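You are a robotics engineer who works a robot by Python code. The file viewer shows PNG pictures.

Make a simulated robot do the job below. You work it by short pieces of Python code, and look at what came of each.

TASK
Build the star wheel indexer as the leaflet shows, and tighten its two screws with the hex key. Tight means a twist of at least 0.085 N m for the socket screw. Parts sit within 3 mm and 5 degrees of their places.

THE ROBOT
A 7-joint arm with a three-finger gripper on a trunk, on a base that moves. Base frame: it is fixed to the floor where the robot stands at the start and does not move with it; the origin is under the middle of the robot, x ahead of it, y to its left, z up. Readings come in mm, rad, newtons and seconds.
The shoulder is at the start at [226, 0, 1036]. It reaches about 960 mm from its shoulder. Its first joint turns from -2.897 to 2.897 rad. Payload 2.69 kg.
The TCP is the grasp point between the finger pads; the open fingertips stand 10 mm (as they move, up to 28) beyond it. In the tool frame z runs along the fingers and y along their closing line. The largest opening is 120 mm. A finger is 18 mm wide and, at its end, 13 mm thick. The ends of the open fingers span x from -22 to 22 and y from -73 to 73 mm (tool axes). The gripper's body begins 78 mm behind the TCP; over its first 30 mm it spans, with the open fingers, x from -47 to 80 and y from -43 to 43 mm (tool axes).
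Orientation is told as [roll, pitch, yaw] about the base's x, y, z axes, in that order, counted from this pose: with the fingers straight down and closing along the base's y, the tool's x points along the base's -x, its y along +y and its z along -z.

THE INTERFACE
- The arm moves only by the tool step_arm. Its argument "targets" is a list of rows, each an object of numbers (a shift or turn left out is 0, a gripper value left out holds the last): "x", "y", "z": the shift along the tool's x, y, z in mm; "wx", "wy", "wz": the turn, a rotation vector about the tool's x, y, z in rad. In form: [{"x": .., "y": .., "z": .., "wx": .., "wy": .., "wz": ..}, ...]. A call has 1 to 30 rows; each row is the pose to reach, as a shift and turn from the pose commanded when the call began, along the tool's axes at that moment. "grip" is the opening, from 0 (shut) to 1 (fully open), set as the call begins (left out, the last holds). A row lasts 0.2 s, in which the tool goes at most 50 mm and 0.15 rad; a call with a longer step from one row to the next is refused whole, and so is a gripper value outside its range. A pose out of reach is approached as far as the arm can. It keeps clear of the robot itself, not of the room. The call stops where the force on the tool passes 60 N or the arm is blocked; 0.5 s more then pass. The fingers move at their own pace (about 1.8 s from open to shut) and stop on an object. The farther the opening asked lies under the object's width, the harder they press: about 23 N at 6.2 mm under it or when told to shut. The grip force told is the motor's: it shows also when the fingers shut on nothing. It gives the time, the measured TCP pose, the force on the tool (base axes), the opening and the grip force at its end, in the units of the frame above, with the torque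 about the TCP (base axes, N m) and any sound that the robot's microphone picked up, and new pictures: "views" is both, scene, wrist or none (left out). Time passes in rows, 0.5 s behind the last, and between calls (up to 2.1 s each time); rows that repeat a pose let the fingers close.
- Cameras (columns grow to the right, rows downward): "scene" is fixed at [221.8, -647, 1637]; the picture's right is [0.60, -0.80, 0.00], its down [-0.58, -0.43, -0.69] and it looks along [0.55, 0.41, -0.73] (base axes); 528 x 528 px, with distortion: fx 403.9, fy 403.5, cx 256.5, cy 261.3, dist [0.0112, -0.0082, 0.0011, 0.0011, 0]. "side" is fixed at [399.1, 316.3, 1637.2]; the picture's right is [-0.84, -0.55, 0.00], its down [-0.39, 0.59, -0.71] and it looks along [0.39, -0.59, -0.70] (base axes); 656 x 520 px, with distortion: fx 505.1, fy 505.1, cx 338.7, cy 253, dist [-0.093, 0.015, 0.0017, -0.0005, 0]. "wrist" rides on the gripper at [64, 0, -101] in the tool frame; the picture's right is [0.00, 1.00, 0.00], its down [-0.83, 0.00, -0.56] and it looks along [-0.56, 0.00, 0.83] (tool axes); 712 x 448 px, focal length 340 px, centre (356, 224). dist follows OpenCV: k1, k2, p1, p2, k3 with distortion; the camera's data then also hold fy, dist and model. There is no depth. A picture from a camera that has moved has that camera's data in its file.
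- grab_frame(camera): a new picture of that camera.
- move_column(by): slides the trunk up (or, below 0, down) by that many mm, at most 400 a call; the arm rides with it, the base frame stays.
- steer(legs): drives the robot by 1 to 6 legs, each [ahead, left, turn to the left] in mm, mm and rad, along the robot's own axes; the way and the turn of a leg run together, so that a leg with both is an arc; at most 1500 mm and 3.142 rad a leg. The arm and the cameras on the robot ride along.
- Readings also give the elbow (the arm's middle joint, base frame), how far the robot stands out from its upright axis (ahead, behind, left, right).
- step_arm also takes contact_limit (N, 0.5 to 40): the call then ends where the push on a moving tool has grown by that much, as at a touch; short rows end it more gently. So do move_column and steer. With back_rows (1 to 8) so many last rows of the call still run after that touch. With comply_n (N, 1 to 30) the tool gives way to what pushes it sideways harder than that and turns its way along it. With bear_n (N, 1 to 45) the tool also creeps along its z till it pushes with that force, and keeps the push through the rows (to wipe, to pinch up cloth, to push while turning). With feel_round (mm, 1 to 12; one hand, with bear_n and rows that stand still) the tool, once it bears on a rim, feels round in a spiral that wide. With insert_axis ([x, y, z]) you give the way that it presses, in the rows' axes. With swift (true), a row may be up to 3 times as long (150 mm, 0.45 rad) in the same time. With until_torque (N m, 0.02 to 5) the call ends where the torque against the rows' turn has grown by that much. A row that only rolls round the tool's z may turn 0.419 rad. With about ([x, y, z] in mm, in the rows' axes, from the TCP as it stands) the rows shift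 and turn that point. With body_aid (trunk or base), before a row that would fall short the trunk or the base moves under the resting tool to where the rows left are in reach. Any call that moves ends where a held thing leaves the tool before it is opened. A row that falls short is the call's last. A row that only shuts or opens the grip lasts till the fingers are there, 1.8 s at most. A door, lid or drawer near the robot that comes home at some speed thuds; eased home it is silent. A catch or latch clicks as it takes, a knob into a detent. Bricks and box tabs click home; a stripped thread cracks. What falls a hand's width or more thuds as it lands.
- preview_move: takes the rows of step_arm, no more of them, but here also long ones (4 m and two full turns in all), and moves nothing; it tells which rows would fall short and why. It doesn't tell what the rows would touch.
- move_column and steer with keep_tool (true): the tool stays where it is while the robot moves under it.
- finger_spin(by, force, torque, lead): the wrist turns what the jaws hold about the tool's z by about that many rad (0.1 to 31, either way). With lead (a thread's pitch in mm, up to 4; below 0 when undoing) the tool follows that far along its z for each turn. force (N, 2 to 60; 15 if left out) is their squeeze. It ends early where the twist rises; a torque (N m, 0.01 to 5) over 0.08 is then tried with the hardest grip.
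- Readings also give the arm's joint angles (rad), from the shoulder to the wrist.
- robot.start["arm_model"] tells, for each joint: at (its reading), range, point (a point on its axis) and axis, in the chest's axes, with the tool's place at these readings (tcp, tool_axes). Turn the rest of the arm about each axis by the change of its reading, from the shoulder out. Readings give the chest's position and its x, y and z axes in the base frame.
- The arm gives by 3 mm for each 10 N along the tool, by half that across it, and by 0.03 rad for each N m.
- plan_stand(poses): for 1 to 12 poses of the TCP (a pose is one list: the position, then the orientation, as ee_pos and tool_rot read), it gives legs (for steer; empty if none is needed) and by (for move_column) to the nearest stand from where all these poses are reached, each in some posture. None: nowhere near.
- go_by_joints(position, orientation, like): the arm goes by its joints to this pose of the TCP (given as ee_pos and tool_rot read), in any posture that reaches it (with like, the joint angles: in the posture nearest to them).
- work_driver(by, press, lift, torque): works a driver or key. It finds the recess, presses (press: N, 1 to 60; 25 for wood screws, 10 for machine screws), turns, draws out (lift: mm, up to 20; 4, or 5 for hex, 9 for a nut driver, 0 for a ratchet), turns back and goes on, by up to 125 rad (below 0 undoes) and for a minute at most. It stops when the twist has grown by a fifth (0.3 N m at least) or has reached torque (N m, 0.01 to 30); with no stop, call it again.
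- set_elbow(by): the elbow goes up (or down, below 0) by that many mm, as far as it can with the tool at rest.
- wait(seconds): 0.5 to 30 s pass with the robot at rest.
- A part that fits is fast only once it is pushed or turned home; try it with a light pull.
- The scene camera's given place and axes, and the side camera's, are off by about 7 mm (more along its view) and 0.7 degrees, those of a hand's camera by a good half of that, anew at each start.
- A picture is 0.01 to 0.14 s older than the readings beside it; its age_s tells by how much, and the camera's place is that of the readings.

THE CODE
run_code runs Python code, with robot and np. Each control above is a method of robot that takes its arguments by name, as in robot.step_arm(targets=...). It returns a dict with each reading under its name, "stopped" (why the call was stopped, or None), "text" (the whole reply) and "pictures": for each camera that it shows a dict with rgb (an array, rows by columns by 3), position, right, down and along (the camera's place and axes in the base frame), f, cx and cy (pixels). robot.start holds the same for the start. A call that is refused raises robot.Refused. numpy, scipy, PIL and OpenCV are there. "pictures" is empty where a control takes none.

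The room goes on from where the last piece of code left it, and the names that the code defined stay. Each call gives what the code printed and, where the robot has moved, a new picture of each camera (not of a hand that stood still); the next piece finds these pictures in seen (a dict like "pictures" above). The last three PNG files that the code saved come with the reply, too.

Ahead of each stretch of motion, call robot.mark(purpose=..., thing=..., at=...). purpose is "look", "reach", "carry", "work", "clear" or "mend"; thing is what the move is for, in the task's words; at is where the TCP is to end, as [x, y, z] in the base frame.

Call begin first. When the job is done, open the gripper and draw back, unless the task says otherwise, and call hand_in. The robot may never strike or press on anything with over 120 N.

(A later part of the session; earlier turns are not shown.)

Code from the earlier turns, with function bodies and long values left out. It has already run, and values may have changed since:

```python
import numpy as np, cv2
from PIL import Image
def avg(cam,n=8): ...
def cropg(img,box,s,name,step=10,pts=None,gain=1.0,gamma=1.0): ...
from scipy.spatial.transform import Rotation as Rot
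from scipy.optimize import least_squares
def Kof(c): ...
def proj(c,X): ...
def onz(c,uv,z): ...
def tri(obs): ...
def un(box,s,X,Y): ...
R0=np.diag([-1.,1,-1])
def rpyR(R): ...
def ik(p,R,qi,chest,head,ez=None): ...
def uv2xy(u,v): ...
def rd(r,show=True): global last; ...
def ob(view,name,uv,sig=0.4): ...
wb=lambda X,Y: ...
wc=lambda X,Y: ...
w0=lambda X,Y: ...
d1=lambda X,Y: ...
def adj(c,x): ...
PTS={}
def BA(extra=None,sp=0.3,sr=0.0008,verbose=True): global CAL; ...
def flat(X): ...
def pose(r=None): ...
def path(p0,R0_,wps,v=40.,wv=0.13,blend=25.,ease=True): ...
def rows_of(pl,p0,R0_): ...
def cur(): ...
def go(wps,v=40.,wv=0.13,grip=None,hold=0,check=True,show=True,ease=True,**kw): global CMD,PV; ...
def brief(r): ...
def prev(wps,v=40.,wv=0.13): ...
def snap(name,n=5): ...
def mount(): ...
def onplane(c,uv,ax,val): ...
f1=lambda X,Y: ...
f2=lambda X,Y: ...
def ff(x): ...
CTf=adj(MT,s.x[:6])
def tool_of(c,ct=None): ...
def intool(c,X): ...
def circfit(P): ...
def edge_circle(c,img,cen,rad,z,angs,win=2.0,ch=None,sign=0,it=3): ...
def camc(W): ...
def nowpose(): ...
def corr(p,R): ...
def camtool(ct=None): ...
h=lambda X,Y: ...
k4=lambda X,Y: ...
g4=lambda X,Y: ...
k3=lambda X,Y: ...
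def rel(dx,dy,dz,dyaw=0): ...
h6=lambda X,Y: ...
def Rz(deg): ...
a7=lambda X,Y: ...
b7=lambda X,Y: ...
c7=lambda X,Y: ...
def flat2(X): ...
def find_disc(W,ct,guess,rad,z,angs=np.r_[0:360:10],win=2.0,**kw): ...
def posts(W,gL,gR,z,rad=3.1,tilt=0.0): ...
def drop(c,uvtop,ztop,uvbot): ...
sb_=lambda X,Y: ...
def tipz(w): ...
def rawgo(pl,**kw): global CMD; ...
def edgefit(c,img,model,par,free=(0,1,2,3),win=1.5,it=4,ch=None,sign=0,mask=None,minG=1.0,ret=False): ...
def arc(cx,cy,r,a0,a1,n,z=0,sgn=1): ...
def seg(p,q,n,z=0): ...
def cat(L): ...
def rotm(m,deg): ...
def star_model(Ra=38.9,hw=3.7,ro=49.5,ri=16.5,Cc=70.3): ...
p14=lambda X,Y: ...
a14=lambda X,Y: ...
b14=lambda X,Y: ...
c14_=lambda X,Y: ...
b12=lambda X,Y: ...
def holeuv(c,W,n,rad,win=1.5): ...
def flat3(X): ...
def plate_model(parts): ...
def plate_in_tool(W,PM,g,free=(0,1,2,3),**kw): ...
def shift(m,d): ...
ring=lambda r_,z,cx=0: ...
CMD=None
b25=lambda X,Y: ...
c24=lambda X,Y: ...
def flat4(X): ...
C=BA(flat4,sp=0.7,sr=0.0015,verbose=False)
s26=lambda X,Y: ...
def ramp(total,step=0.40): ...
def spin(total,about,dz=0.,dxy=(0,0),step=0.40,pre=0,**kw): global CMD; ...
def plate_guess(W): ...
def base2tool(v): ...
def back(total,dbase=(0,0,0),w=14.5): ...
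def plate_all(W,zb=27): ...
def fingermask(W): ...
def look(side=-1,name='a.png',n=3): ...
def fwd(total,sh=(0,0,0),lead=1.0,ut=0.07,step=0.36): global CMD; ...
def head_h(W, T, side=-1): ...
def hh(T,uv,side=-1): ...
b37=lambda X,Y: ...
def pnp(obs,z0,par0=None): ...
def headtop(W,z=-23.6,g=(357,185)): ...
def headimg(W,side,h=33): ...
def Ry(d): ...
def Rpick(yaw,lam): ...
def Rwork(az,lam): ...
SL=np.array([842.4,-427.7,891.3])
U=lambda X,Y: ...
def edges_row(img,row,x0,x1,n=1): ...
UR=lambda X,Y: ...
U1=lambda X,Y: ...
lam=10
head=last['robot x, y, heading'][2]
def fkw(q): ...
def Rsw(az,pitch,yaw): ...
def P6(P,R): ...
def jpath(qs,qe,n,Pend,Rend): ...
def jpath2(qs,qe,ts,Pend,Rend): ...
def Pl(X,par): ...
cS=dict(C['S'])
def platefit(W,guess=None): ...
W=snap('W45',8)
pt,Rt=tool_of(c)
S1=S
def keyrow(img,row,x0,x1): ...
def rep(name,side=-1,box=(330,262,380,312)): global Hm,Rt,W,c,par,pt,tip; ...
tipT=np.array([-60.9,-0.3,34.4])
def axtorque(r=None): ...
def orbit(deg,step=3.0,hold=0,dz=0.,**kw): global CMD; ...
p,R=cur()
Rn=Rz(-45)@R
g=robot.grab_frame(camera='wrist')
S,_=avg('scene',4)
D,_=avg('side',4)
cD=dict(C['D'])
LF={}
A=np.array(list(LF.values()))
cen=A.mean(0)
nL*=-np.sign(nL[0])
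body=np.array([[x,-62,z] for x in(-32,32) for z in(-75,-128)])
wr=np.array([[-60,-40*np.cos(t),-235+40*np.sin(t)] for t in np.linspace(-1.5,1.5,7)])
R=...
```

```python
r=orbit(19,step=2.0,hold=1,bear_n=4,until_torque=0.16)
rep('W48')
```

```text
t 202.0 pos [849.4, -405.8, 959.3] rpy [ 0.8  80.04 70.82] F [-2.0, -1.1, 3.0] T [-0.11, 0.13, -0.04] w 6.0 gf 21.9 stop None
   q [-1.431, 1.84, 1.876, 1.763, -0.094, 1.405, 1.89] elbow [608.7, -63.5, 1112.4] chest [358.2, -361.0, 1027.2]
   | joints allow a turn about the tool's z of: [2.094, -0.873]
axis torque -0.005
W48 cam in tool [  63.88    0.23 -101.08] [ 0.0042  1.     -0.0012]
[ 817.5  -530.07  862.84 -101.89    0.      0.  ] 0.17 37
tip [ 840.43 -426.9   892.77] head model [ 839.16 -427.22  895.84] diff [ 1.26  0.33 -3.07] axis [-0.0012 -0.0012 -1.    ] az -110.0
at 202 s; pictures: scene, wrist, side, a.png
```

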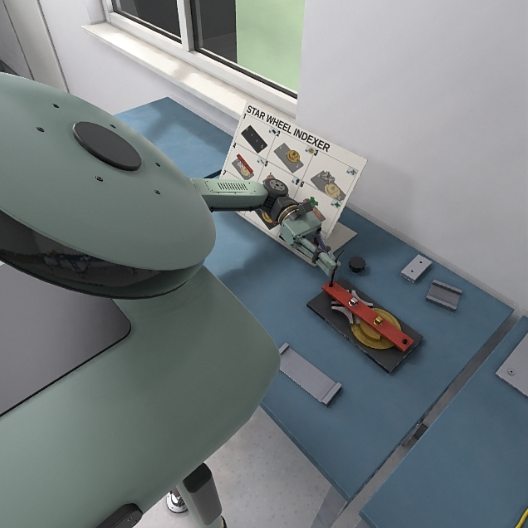

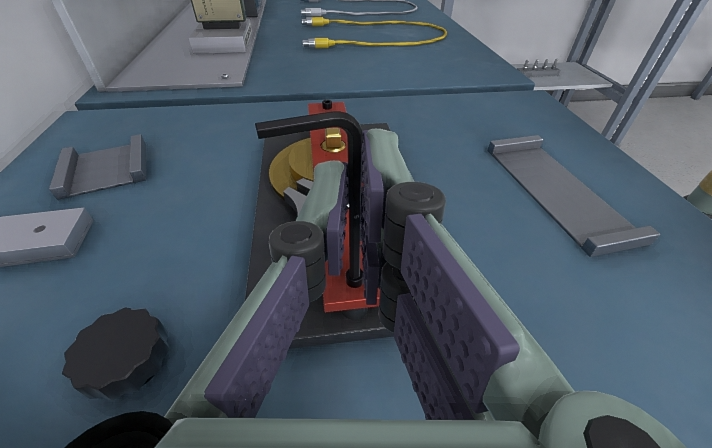

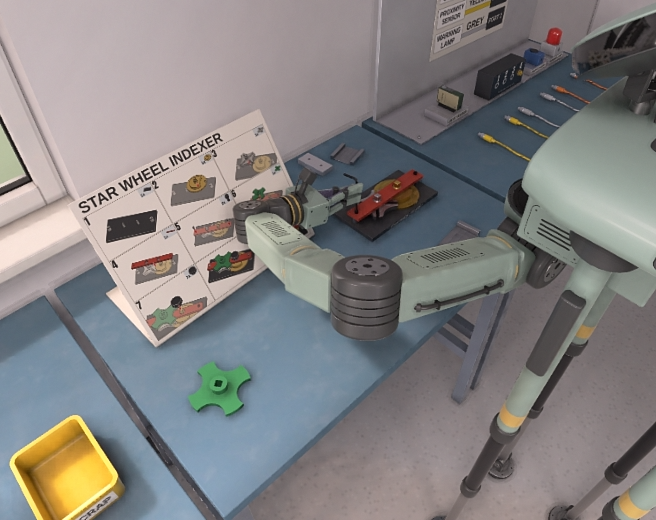

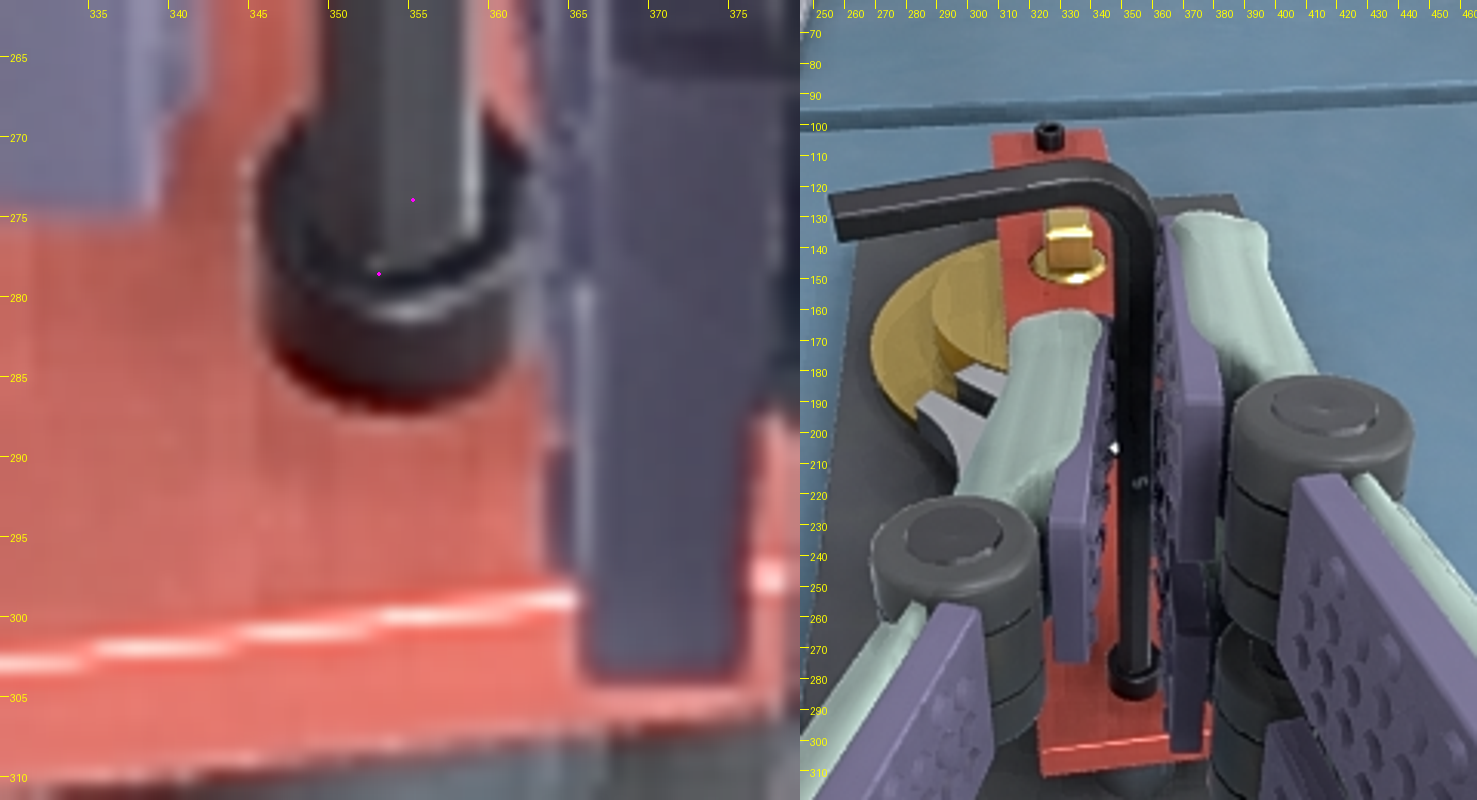

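```python
p,R=cur()
robot.mark(purpose='mend',thing='hex key',at=[float(a) for a in p])
r=rd(robot.step_arm(targets=[dict(x=0.)]*3,grip=22/120),False); brief(r)
rep('W49')
```

```text
t 203.4 pos [849.6, -405.7, 959.3] rpy [ 1.2  80.16 71.16] F [-0.4, 0.1, 0.5] T [0.01, -0.02, 0.01] w 22.0 gf 0.1 stop None
   q [-1.431, 1.838, 1.876, 1.763, -0.094, 1.407, 1.888] elbow [608.6, -66.9, 1110.3] chest [358.4, -361.0, 1027.1]
   | mean force: [-0.02, -0.15, 0.17]
   | joints allow a turn about the tool's z of: [2.094, -0.873]
W49 cam in tool [  63.87    0.34 -101.04] [ 4.4e-03  1.0e+00 -3.0e-04]
[ 817.67 -530.35  862.42 -102.01    0.      0.  ] 0.24 50
tip [ 840.48 -426.87  892.76] head model [ 839.54 -427.55  895.42] diff [ 0.94  0.68 -2.65] axis [-0.0029 -0.0024 -1.    ] az -110.0
at 203 s; pictures: scene, wrist, side, a.png
```

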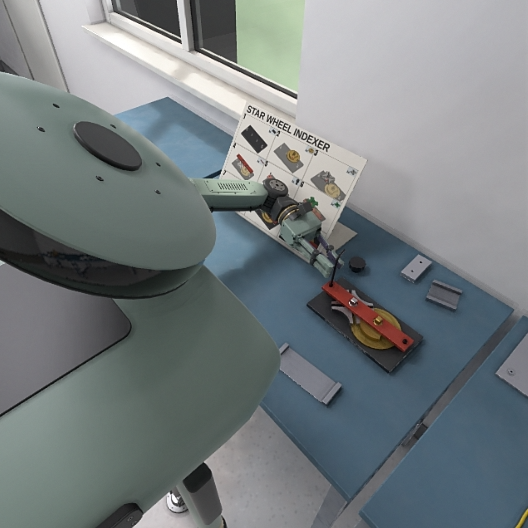

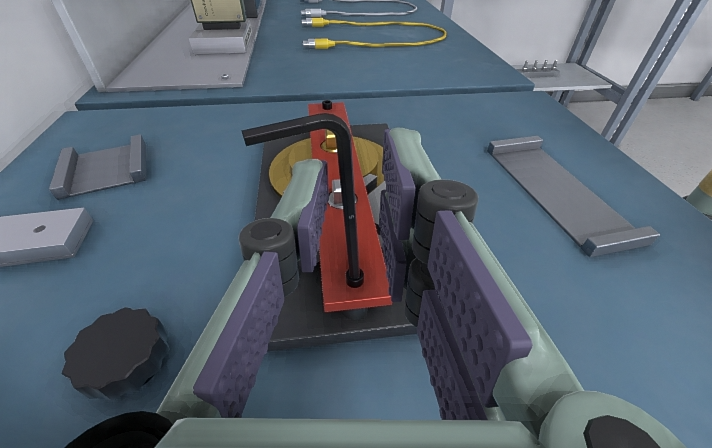

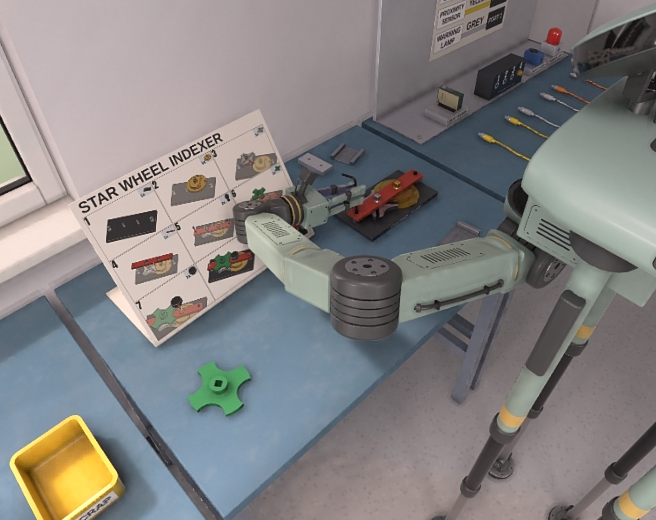

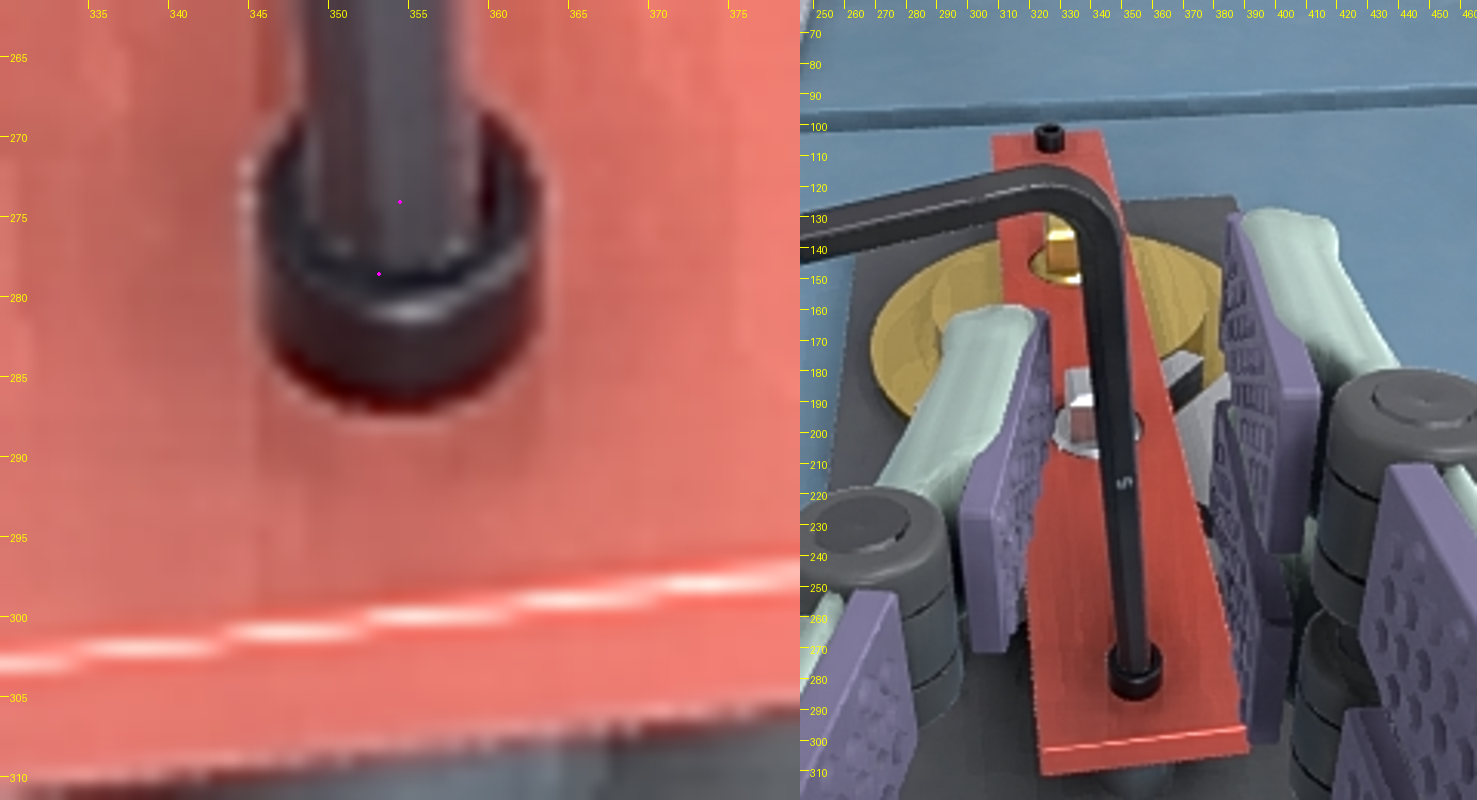

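```python
W0_=W; W=snap('W50',8); print('change',np.abs(W['f32']-W0_['f32'])[100:290,230:370].max())
S,_=avg('scene',12); D,_=avg('side',12)
cropg(W['f32'],(230,100,380,295),5.5,'a.png',step=10,gain=1.4,gamma=0.8)
a=cropg(S['f32'],(320,240,360,292),14,'b.png',step=5,gain=1.2,gamma=0.8); b=cropg(D['f32'],(335,165,375,217),14,'b.png',step=5,gain=1.3,gamma=0.8)
im=Image.new('RGB',(a.width+b.width,a.height)); im.paste(a,(0,0)); im.paste(b,(a.width,0)); im.save('b.png')
```

```text
W50 cam in tool [  63.87    0.34 -101.04] [ 4.4e-03  1.0e+00 -3.0e-04]
change 8.5
at 203 s; pictures: a.png, b.png
```

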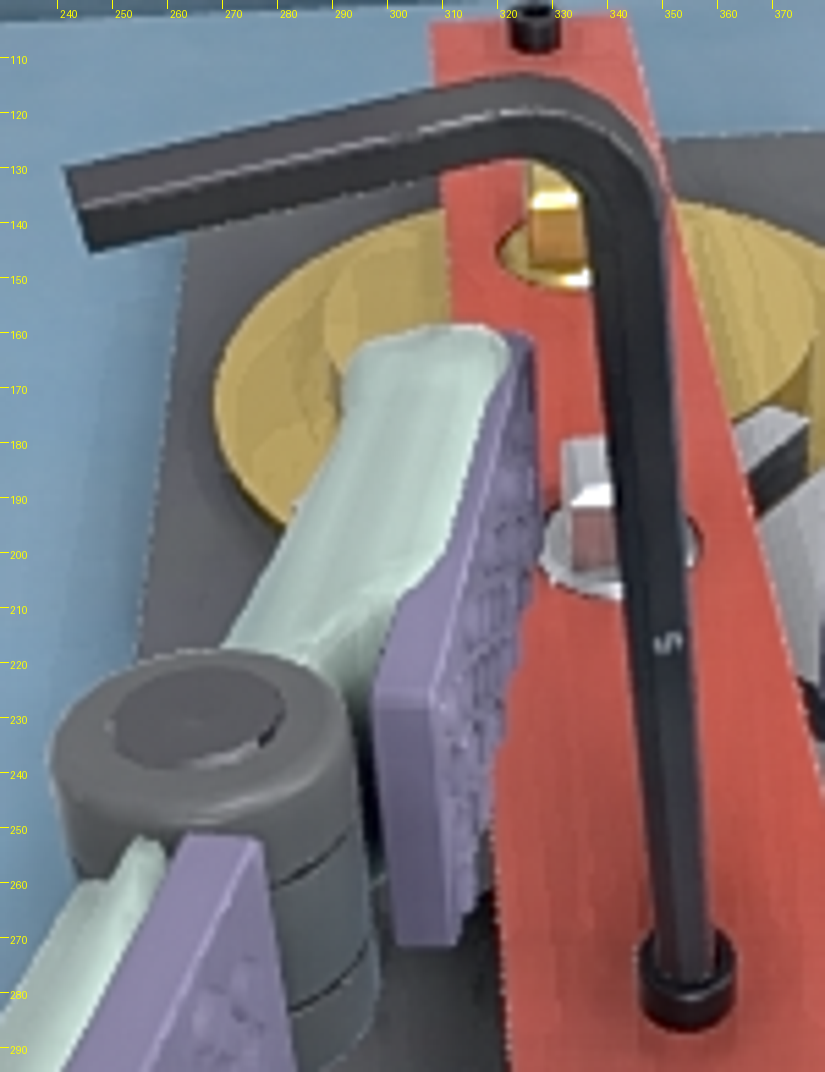

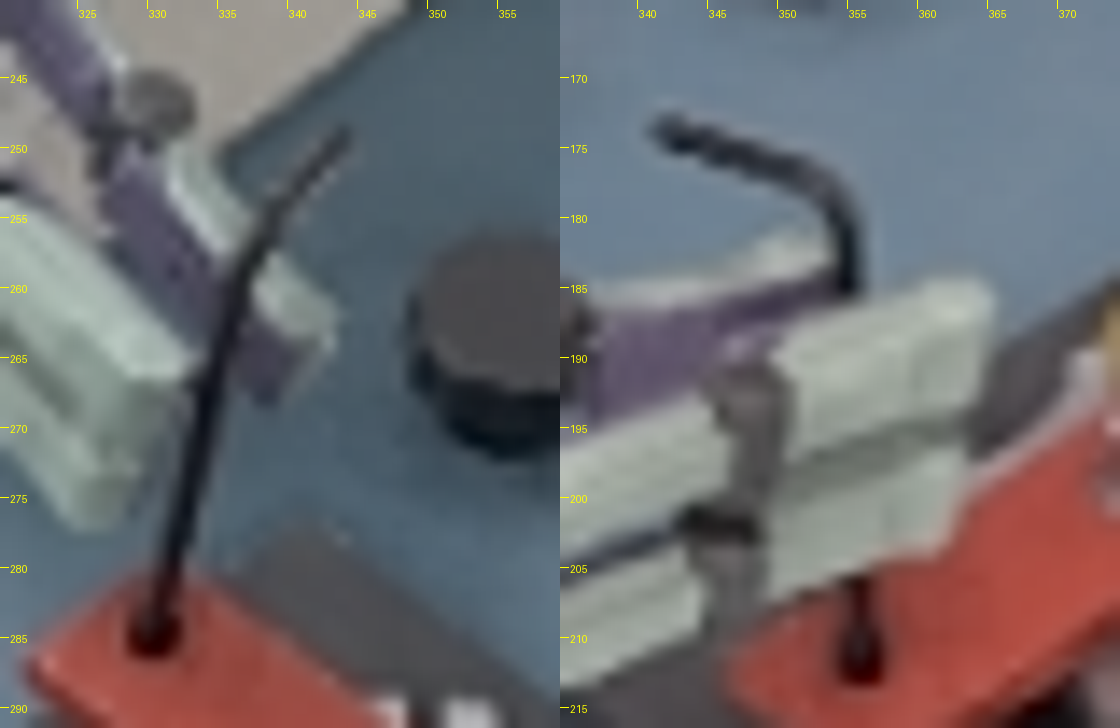

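```python
from scipy.ndimage import shift as ndshift
def imshift(A,B,box):
    x0,y0,x1,y1=box; a=A['f32'][y0:y1,x0:x1]
    def f(s):
        b=np.stack([ndshift(B['f32'][y0-5:y1+5,x0-5:x1+5,j],(-s[1],-s[0]),order=3) for j in range(3)],-1)[5:-5,5:-5]
        return (b*s[2]+s[3]-a).ravel()
    return least_squares(f,[0,0,1,0],loss='soft_l1',f_scale=5).x[:2].round(2)
for nm,box in [('left corner',(302,290,318,305)),('right near',(382,360,398,375)),('right screw',(397,333,413,349)),('gold',(371,313,386,328)),('rack',(280,340,300,360))]:
    print(nm,imshift(S1,S,box))
c=camc(W); pt,Rt=tool_of(c)
UW=lambda X,Y: un((230,100,380,295),5.5,X,Y)
Hc=onz(c,(354.3,274.5),895.4); print('head',Hc.round(2))
def keymodel(x):
    tip=np.array([x[0],x[1],892.4]); R=Rot.from_rotvec(np.radians([x[2],x[3],0])).as_matrix()@Rz(x[4]); return tip,R
def dline(cam,A,B,uv):
    a,b=proj(cam,[A,B]); d=(b-a)/np.linalg.norm(b-a); return np.cross(d,np.array(uv)-a)
def f(x):
    tip,R=keymodel(x); B=tip+R@[0,0,91.8]; E=B+R@[32.1,0,0]
    r=list(proj(c,E)[0]-UW(78,209))+[dline(c,tip,B,UW(627,230)),dline(c,tip,B,UW(658,640)),dline(c,tip,B,UW(684,920)),dline(c,B,E,UW(480,123))]
    r+=list((tip[:2]-Hc[:2])*3)
    return np.array(r)
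s=least_squares(f,[840,-428,0,3,-3]); print(s.x.round(2),f(s.x).round(2))
tip,Rk=keymodel(s.x); B=tip+Rk@[0,0,91.8]; E=B+Rk@[32.1,0,0]; print(tip.round(1),B.round(1),E.round(1))
print('S',proj(cS,[tip,B,E]).round(1),'D',proj(cD,[tip,B,E]).round(1))
```

```text
left corner [-0.02  0.2 ]
right near [-0.  0.]
right screw [-0.01 -0.  ]
gold [0.01 0.02]
rack [0. 0.]
head [ 839.72 -427.35  895.4 ]
[ 8.3960e+02 -4.2731e+02  1.0000e-01  3.6900e+00 -2.1700e+00] [ 1.28 -0.41  1.49  0.32  0.39  0.86 -0.35  0.12]
[ 839.6 -427.3  892.4] [ 845.5 -427.5  984. ] [ 877.5 -428.7  981.9]
S [[329.8 285.3]
 [336.7 257.7]
 [343.7 250.6]] D [[356.9 211.8]
 [355.6 178.4]
 [343.4 174. ]]
at 203 s; pictures: none, as the robot has not moved
```

```python
off=np.array([842.2,-428.2,892.0])-tip
Ktip=tip+off; KB=B+off; KE=E+off
Rtop=Rk@R0; keyT=np.array([6.5,0,91.8]); Ptop=Ktip-Rtop@keyT; print('grip',Ptop.round(1),np.degrees(rpyR(Rtop)).round(1))
def keypts(tip,B,E): return np.r_[np.linspace(tip,B,30),np.linspace(B,E,12)]
def fingerdist(p,R,pts,w):
    X=(pts-p)@R; d=[]
    for lo,hi in [((-9,-w/2-15,-40),(9,-w/2,30)),((-22,w/2,-40),(22,w/2+15,30)),((-30,-45,-140),(30,45,-70))]:
        d.append(np.linalg.norm(np.maximum(0,np.maximum(np.array(lo)-X,X-np.array(hi))),axis=1).min()-2.9)
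    return min(d)
p0,R0c=cur(); chest=np.array(last['chest position']); qi=np.array(last['joint angles'])
Pab=Ptop-Rtop[:,2]*46
wps=[(p0-R0c[:,2]*40,R0c),(np.array([866,-362,1010.]),Rsw(-110,66,62)),(np.array([862,-388,1048.]),Rsw(-110,36,34)),(Pab+[0,3,12],Rsw(-130,7,3)),(Pab,Rtop)]
pl=path(p0,R0c,wps,22,0.12); print(len(pl))
KP=keypts(Ktip,KB,KE)
for p,R in pl:
    qi,e,el=ik(p,R,qi,chest,head,1125); wrp=(R@wr.T).T+p
    print(p.round(0),'key',round(fingerdist(p,R,KP,22),1),'leaf',((wrp-cen)@nL).min().round(0),qi.round(2),round(e,1),el.round(0))
print(robot.preview_move(targets=rows_of(pl,p0,R0c))['text'])
```

```text
grip [ 854.6 -428.6  983.2] [-0.   3.7 -2.2]
19
[ 852. -399.  961.] key 2.9 leaf 12.0 [-1.42  1.88  1.91  1.74 -0.13  1.43  1.93] 0.0 [ 611.  -70. 1125.]
[ 858. -382.  964.] key 14.4 leaf 11.0 [-1.42  1.88  1.92  1.69 -0.13  1.48  1.93] 0.0 [ 610.  -70. 1125.]
[ 863. -369.  974.] key 20.0 leaf 17.0 [-1.44  1.88  1.87  1.66 -0.08  1.51  1.9 ] 0.0 [ 606.  -68. 1125.]
[ 865. -365.  991.] key 25.0 leaf 35.0 [-1.47  1.87  1.75  1.66  0.02  1.51  1.84] 0.0 [ 598.  -64. 1126.]
[ 866. -363. 1007.] key 31.1 leaf 52.0 [-1.48  1.85  1.64  1.66  0.13  1.52  1.79] 0.0 [ 594.  -62. 1126.]
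[ 865. -366. 1016.] key 32.2 leaf 64.0 [-1.47  1.85  1.56  1.67  0.23  1.53  1.78] 0.0 [ 596.  -63. 1125.]
[ 865. -371. 1023.] key 32.2 leaf 74.0 [-1.46  1.84  1.49  1.68  0.32  1.55  1.77] 0.0 [ 600.  -65. 1125.]
[ 864. -375. 1029.] key 33.6 leaf 86.0 [-1.45  1.83  1.42  1.69  0.41  1.57  1.77] 0.0 [ 604.  -67. 1125.]
[ 863. -379. 1035.] key 36.3 leaf 99.0 [-1.43  1.83  1.35  1.71  0.49  1.59  1.77] 0.0 [ 609.  -69. 1125.]
[ 863. -384. 1042.] key 39.4 leaf 113.0 [-1.41  1.82  1.28  1.73  0.58  1.61  1.78] 0.0 [ 614.  -72. 1125.]
[ 862. -388. 1046.] key 41.1 leaf 125.0 [-1.39  1.81  1.23  1.75  0.66  1.64  1.79] 0.0 [ 621.  -76. 1125.]
[ 861. -394. 1047.] key 38.6 leaf 130.0 [-1.35  1.81  1.19  1.76  0.73  1.68  1.81] 0.0 [ 633.  -82. 1125.]
[ 861. -400. 1046.] key 35.1 leaf 133.0 [-1.3   1.81  1.16  1.77  0.8   1.73  1.83] 0.0 [ 647.  -91. 1125.]
[ 860. -407. 1045.] key 32.1 leaf 136.0 [-1.25  1.81  1.14  1.78  0.86  1.78  1.86] 0.0 [ 659.  -99. 1125.]
[ 859. -413. 1043.] key 29.8 leaf 140.0 [-1.21  1.8   1.11  1.8   0.93  1.82  1.89] 0.0 [ 671. -109. 1125.]
[ 858. -419. 1042.] key 28.3 leaf 146.0 [-1.17  1.8   1.09  1.83  0.99  1.87  1.92] 0.0 [ 683. -118. 1125.]
[ 858. -424. 1040.] key 25.3 leaf 150.0 [-1.12  1.8   1.08  1.85  1.06  1.91  1.96] 0.0 [ 694. -128. 1125.]
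[ 858. -428. 1033.] key 19.2 leaf 148.0 [-1.09  1.8   1.09  1.87  1.11  1.95  2.  ] 0.0 [ 703. -137. 1125.]
[ 858. -429. 1029.] key 16.5 leaf 146.0 [-1.07  1.8   1.1   1.88  1.12  1.96  2.01] 0.0 [ 706. -140. 1125.]
every row is in reach
at 203 s; pictures: scene, wrist, side
```

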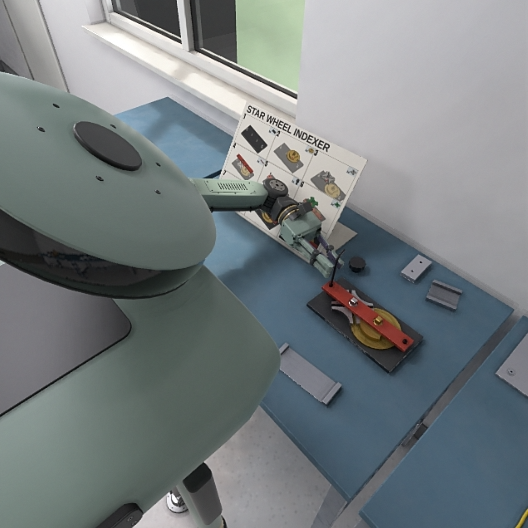

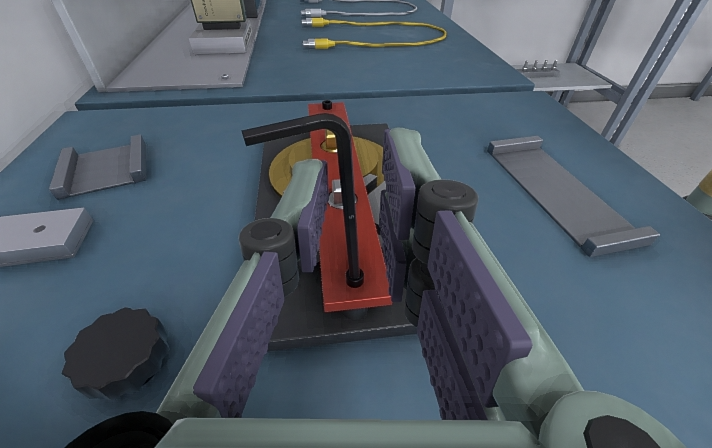

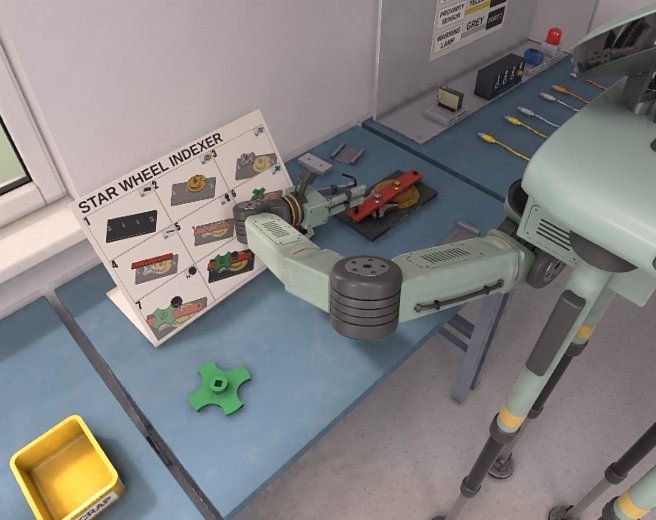

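```python
robot.mark(purpose='mend',thing='hex key',at=[float(a) for a in Ptop])
r=rawgo(pl+[pl[-1]],grip=28/120)
W=snap('W51',8); c=camc(W); pt,Rt=tool_of(c); print(pt.round(2),np.degrees(rpyR(Rt)).round(2))
o=platefit(W); par=o[0]; print(par.round(2),o[1],o[2])
cropg(W['f32'],(280,50,440,230),5.5,'a.png',step=10,gain=1.4,gamma=0.8,pts=list(proj(c,[Ktip,KB,KE])))
```

```text
t 207.7 pos [859.0, -430.2, 1028.7] rpy [ 0.    3.61 -2.12] F [0.1, 0.5, 0.1] T [-0.02, -0.01, -0.02] w 28.0 gf 0.1 stop None
   q [-1.154, 1.991, 1.227, 1.88, 1.004, 1.773, 2.112] elbow [675.9, -139.4, 1185.1] chest [359.3, -360.4, 1026.5]
   | joints allow a turn about the tool's z of: [0.873, -0.698]
W51 cam in tool [  65.06   -0.57 -100.2 ] [ 3.7e-03  1.0e+00 -5.0e-04]
[ 858.35 -429.61 1028.16] [-0.05  3.75 -2.25]
[ 819.18 -528.79  862.7  -102.19    0.      0.  ] 0.3458334214403227 107
at 208 s; pictures: scene, wrist, side, a.png
```

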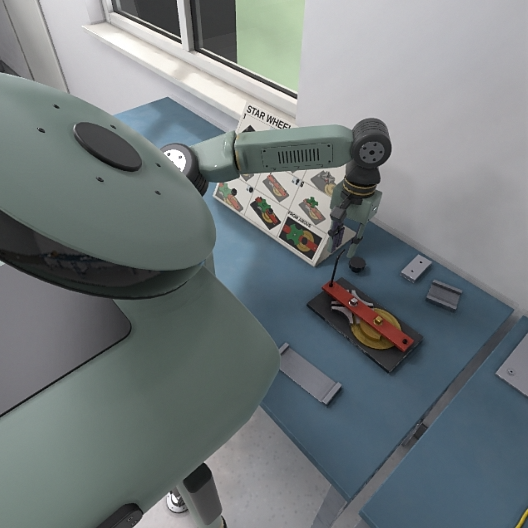

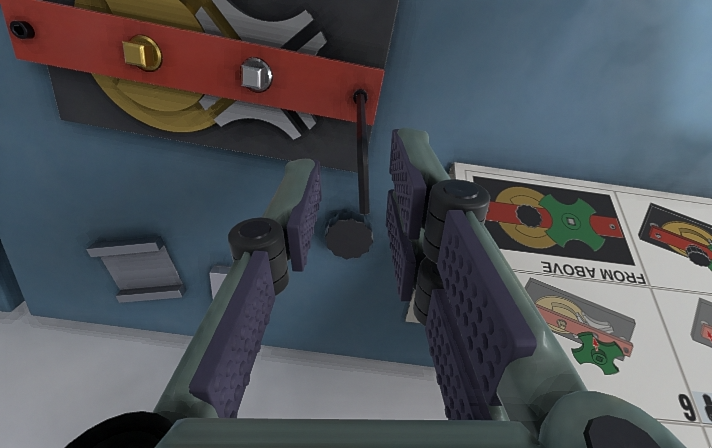

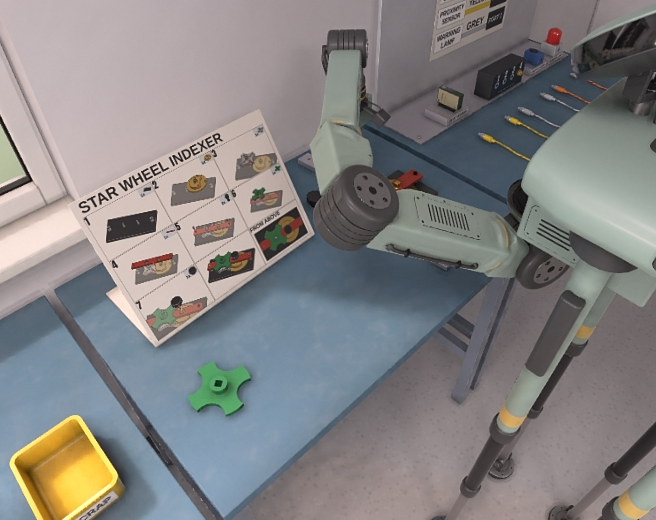

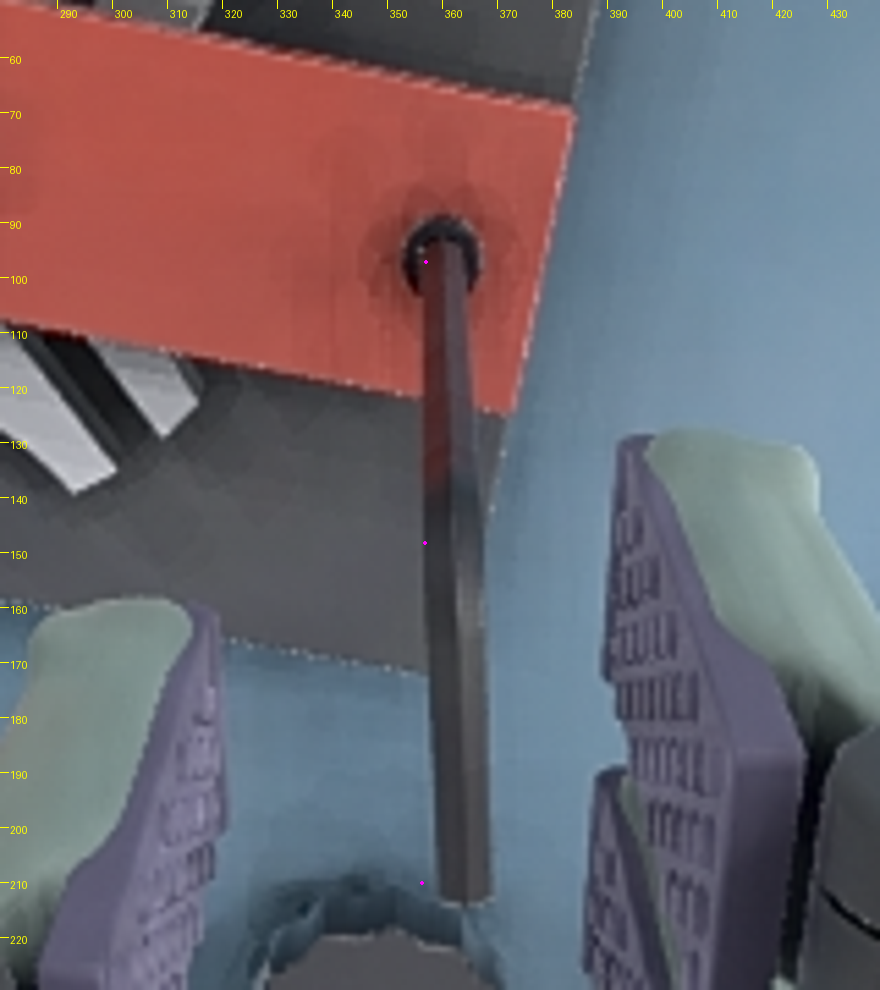

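```python
UW=lambda X,Y: un((280,50,440,230),5.5,X,Y)
Hc=onz(c,UW(442,258),895.6); print(Hc.round(2),Pl((-105.1,0,33),par).round(2))
def f(x):
    tip,R=keymodel(x); B=tip+R@[0,0,91.8]; E=B+R@[32.1,0,0]
    r=list(proj(c,E+R@[0,0,2.6])[0]-UW(466,907))+[dline(c,tip,B,UW(445,300)),dline(c,tip,B,UW(451.5,480)),dline(c,B,E,UW(458,680))]
    r+=list((tip[:2]-Hc[:2])*3)
    return np.array(r)
s=least_squares(f,[840,-428,0,3,-3]); print(s.x.round(2),f(s.x).round(2))
tip,Rk=keymodel(s.x); Rg=Rk@R0; Pg=tip-Rg@keyT
p,R=cur(); Pc=p+(Pg-pt); Rc=Rg@Rt.T@R; print((Pg-pt).round(2),np.degrees(rpyR(Rc)).round(2))
robot.mark(purpose='reach',thing='hex key',at=[float(a) for a in Pc])
r=go([(Pc-Rc[:,2]*26,Rc),(Pc,Rc)],v=12,hold=1,grip=18/120)
W=snap('W52',8); c=camc(W); pt,Rt=tool_of(c); print(pt.round(2),np.degrees(rpyR(Rt)).round(2))
cropg(W['f32'],(290,80,420,290),4.5,'a.png',step=10,gain=1.4,gamma=0.8,pts=list(proj(CTf,[keyT,[6.5,0,0],[-25.6,0,-2.6]])))
```

```text
[ 841.18 -426.27  895.6 ] [ 841.38 -426.06  895.7 ]
[ 8.4117e+02 -4.2624e+02 -1.5000e-01  5.1900e+00  5.9000e-01] [-0.03  0.   -0.19 -0.03  0.08 -0.    0.08]
[ -2.4    3.68 -44.92] [-0.09  5.14  0.67]
t 209.2 pos [855.0, -423.4, 983.0] rpy [0.34 5.27 0.92] F [0.2, 0.3, 0.0] T [-0.07, -0.03, 0.02] w 17.8 gf 0.0 stop None
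   q [-1.168, 1.939, 1.299, 1.941, 1.049, 1.723, 2.058] elbow [678.3, -129.1, 1162.2] chest [359.3, -360.4, 1026.5]
   | joints allow a turn about the tool's z of: [1.047, -0.873]
W52 cam in tool [  63.14   -2.74 -101.35] [0.0041 1.     0.002 ]
[ 856.63 -425.21  983.56] [0.15 5.27 0.81]
at 209 s; pictures: scene, wrist, side, a.png
```

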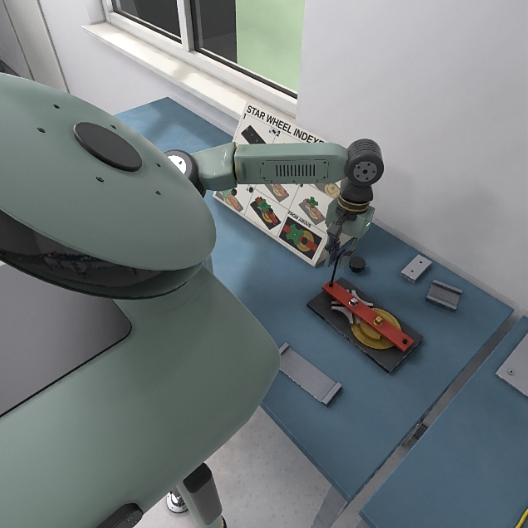

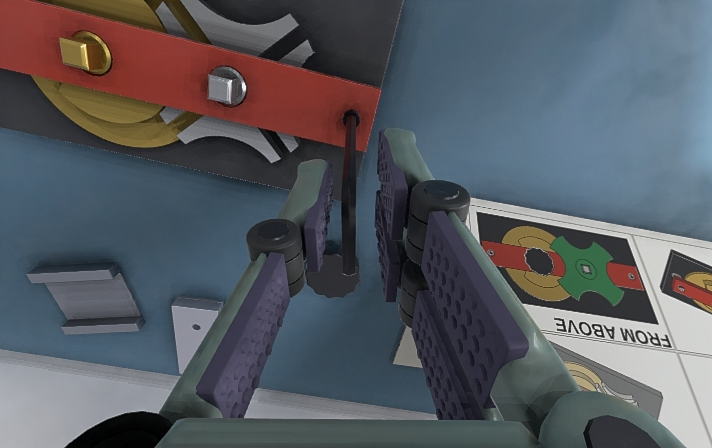

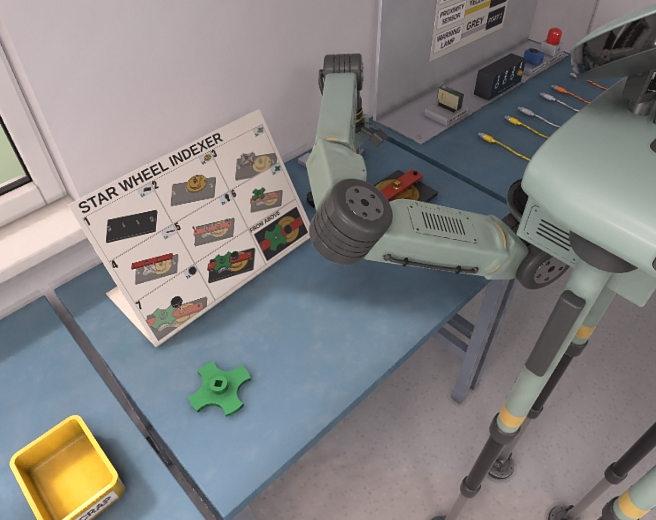

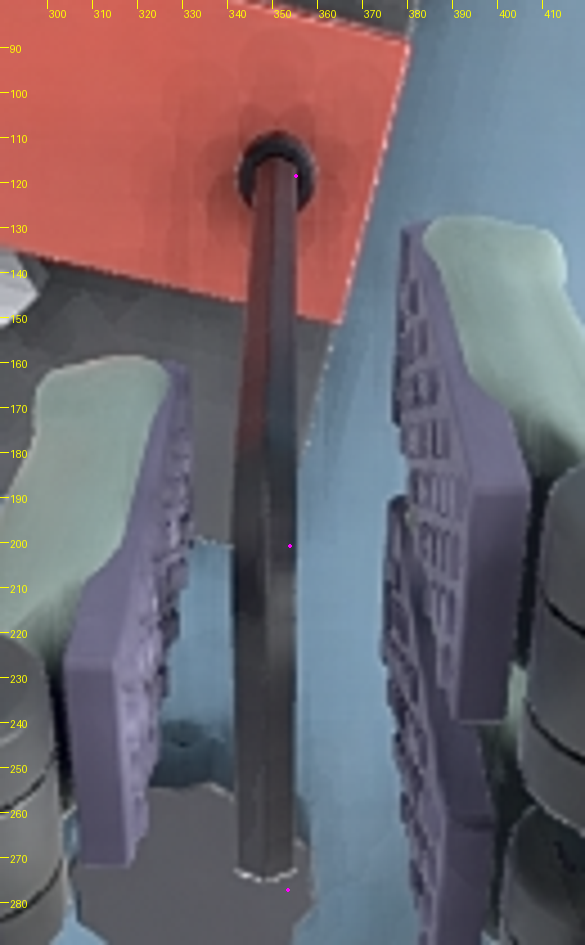

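```python
def topview(name,box=(300,85,410,290),s=4.5):
    global W,c,pt,Rt
    W=snap(name,8); c=camc(W); pt,Rt=tool_of(c); print(pt.round(2),np.degrees(rpyR(Rt)).round(2))
    a=cropg(W['f32'],box,s,'a.png',step=10,gain=1.4,gamma=0.8,pts=list(proj(CTf,[keyT,[6.5,0,0],[-25.6,0,-2.6]])))
    b=cropg(W['f32'],(335,95,375,141),20,'a.png',step=5,gain=1.8,gamma=0.7,pts=list(proj(CTf,[keyT])))
    im=Image.new('RGB',(a.width+b.width,max(a.height,b.height))); im.paste(a,(0,0)); im.paste(b,(a.width,0)); im.save('a.png')
p,R=cur()
r=rawgo([(p-R[:,1]*1.0,R)]*2,grip=13/120)
topview('W53')
```

```text
t 210.0 pos [855.3, -425.3, 983.9] rpy [0.34 5.27 0.8 ] F [-0.6, -0.1, 0.0] T [0.01, 0.01, 0.0] w 12.9 gf 0.1 stop None
   q [-1.164, 1.941, 1.3, 1.941, 1.047, 1.721, 2.053] elbow [677.1, -128.7, 1167.4] chest [359.3, -360.4, 1026.5]
   | joints allow a turn about the tool's z of: [1.047, -0.873]
W53 cam in tool [  63.61   -2.04 -101.2 ] [4.1e-03 1.0e+00 3.0e-04]
[ 856.32 -426.24  984.31] [0.25 5.32 0.7 ]
at 210 s; pictures: scene, wrist, side, a.png
```

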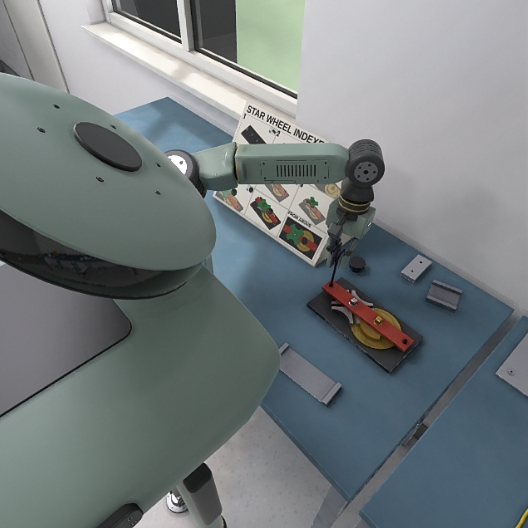

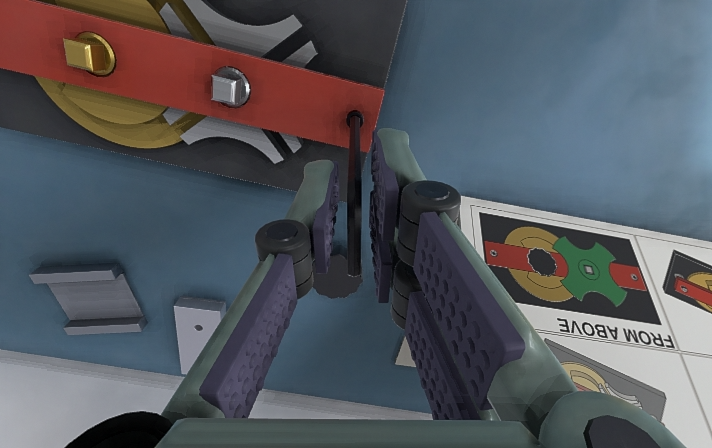

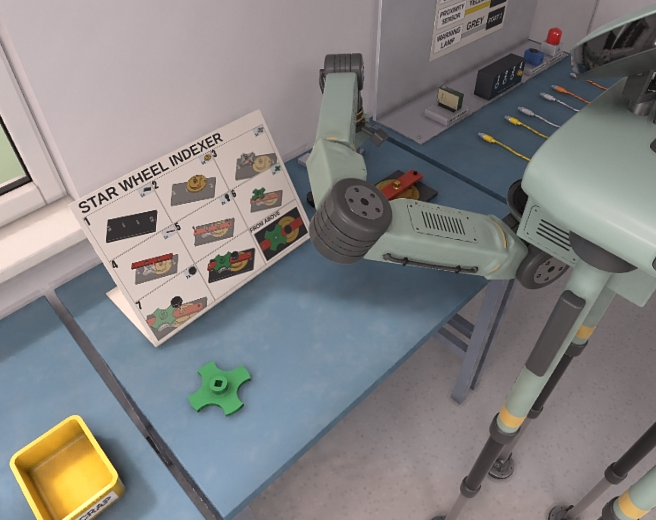

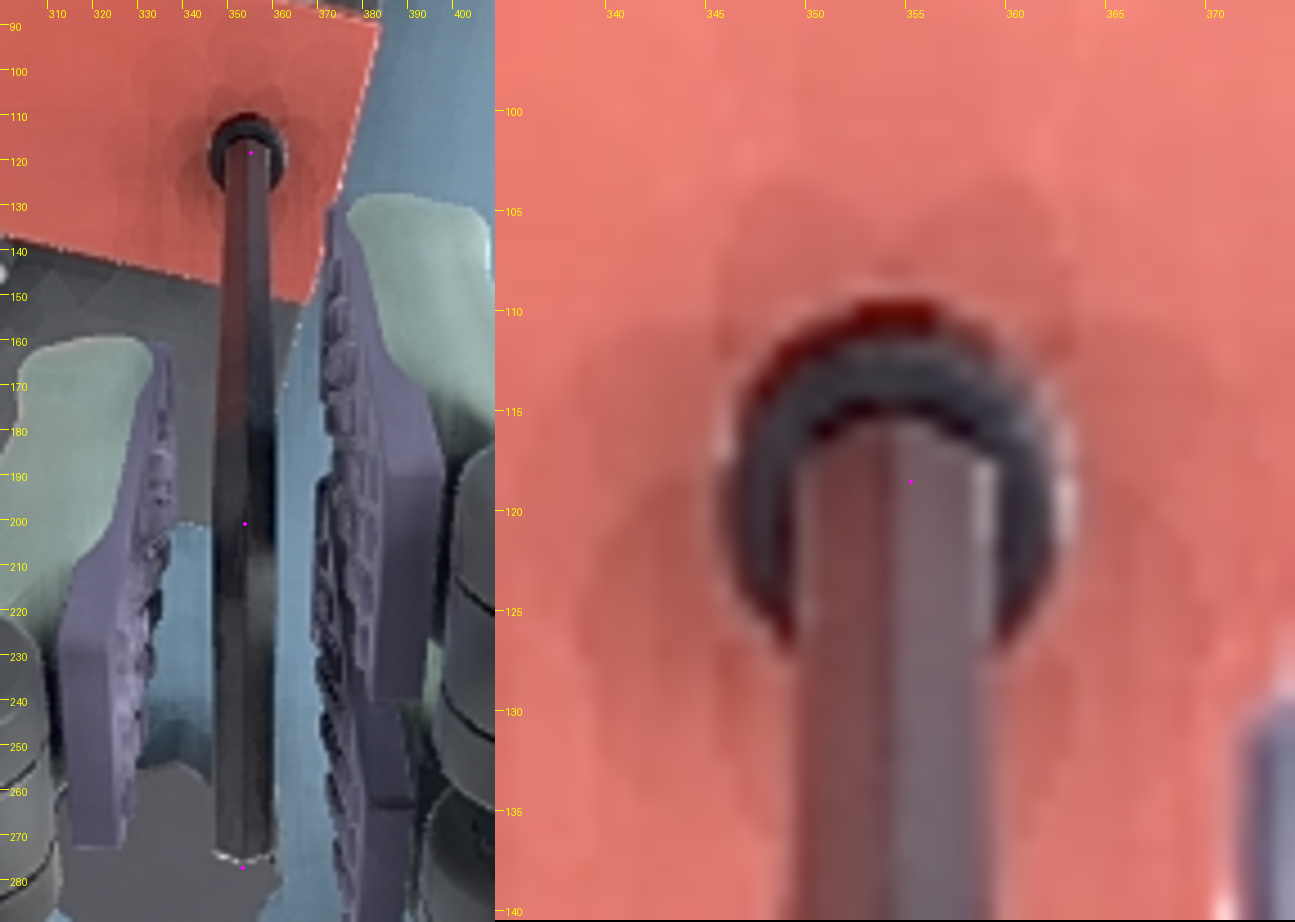

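```python
o=platefit(W); par=o[0]; Hc=onz(c,(354.4,119.6),par[2]+33); print(par.round(2),'head in tool',intool(c,Hc).round(2))
p,R=cur()
robot.mark(purpose='work',thing='left screw',at=[float(p[0]-8.4),float(p[1]),float(p[2]+0.5)])
r=rawgo([(p,R)]*3,grip=0.0)
topview('W54')
```

```text
[ 818.66 -529.47  864.97 -102.12    0.      0.  ] head in tool [ 7.26 -0.47 87.39]
t 211.2 pos [855.3, -425.4, 983.8] rpy [0.23 5.27 0.8 ] F [0.9, -0.3, 1.0] T [-0.02, -0.04, 0.01] w 5.0 gf 21.1 stop None
   q [-1.164, 1.941, 1.299, 1.941, 1.047, 1.721, 2.053] elbow [677.1, -128.7, 1167.4] chest [359.3, -360.4, 1026.5]
   | mean force: [-0.14, -0.29, -0.1]
   | joints allow a turn about the tool's z of: [1.047, -0.873]
W54 cam in tool [  63.61   -2.14 -101.19] [ 0.0042  1.     -0.0011]
[ 856.33 -426.31  984.21] [0.21 5.32 0.7 ]
at 211 s; pictures: scene, wrist, side, a.png
```

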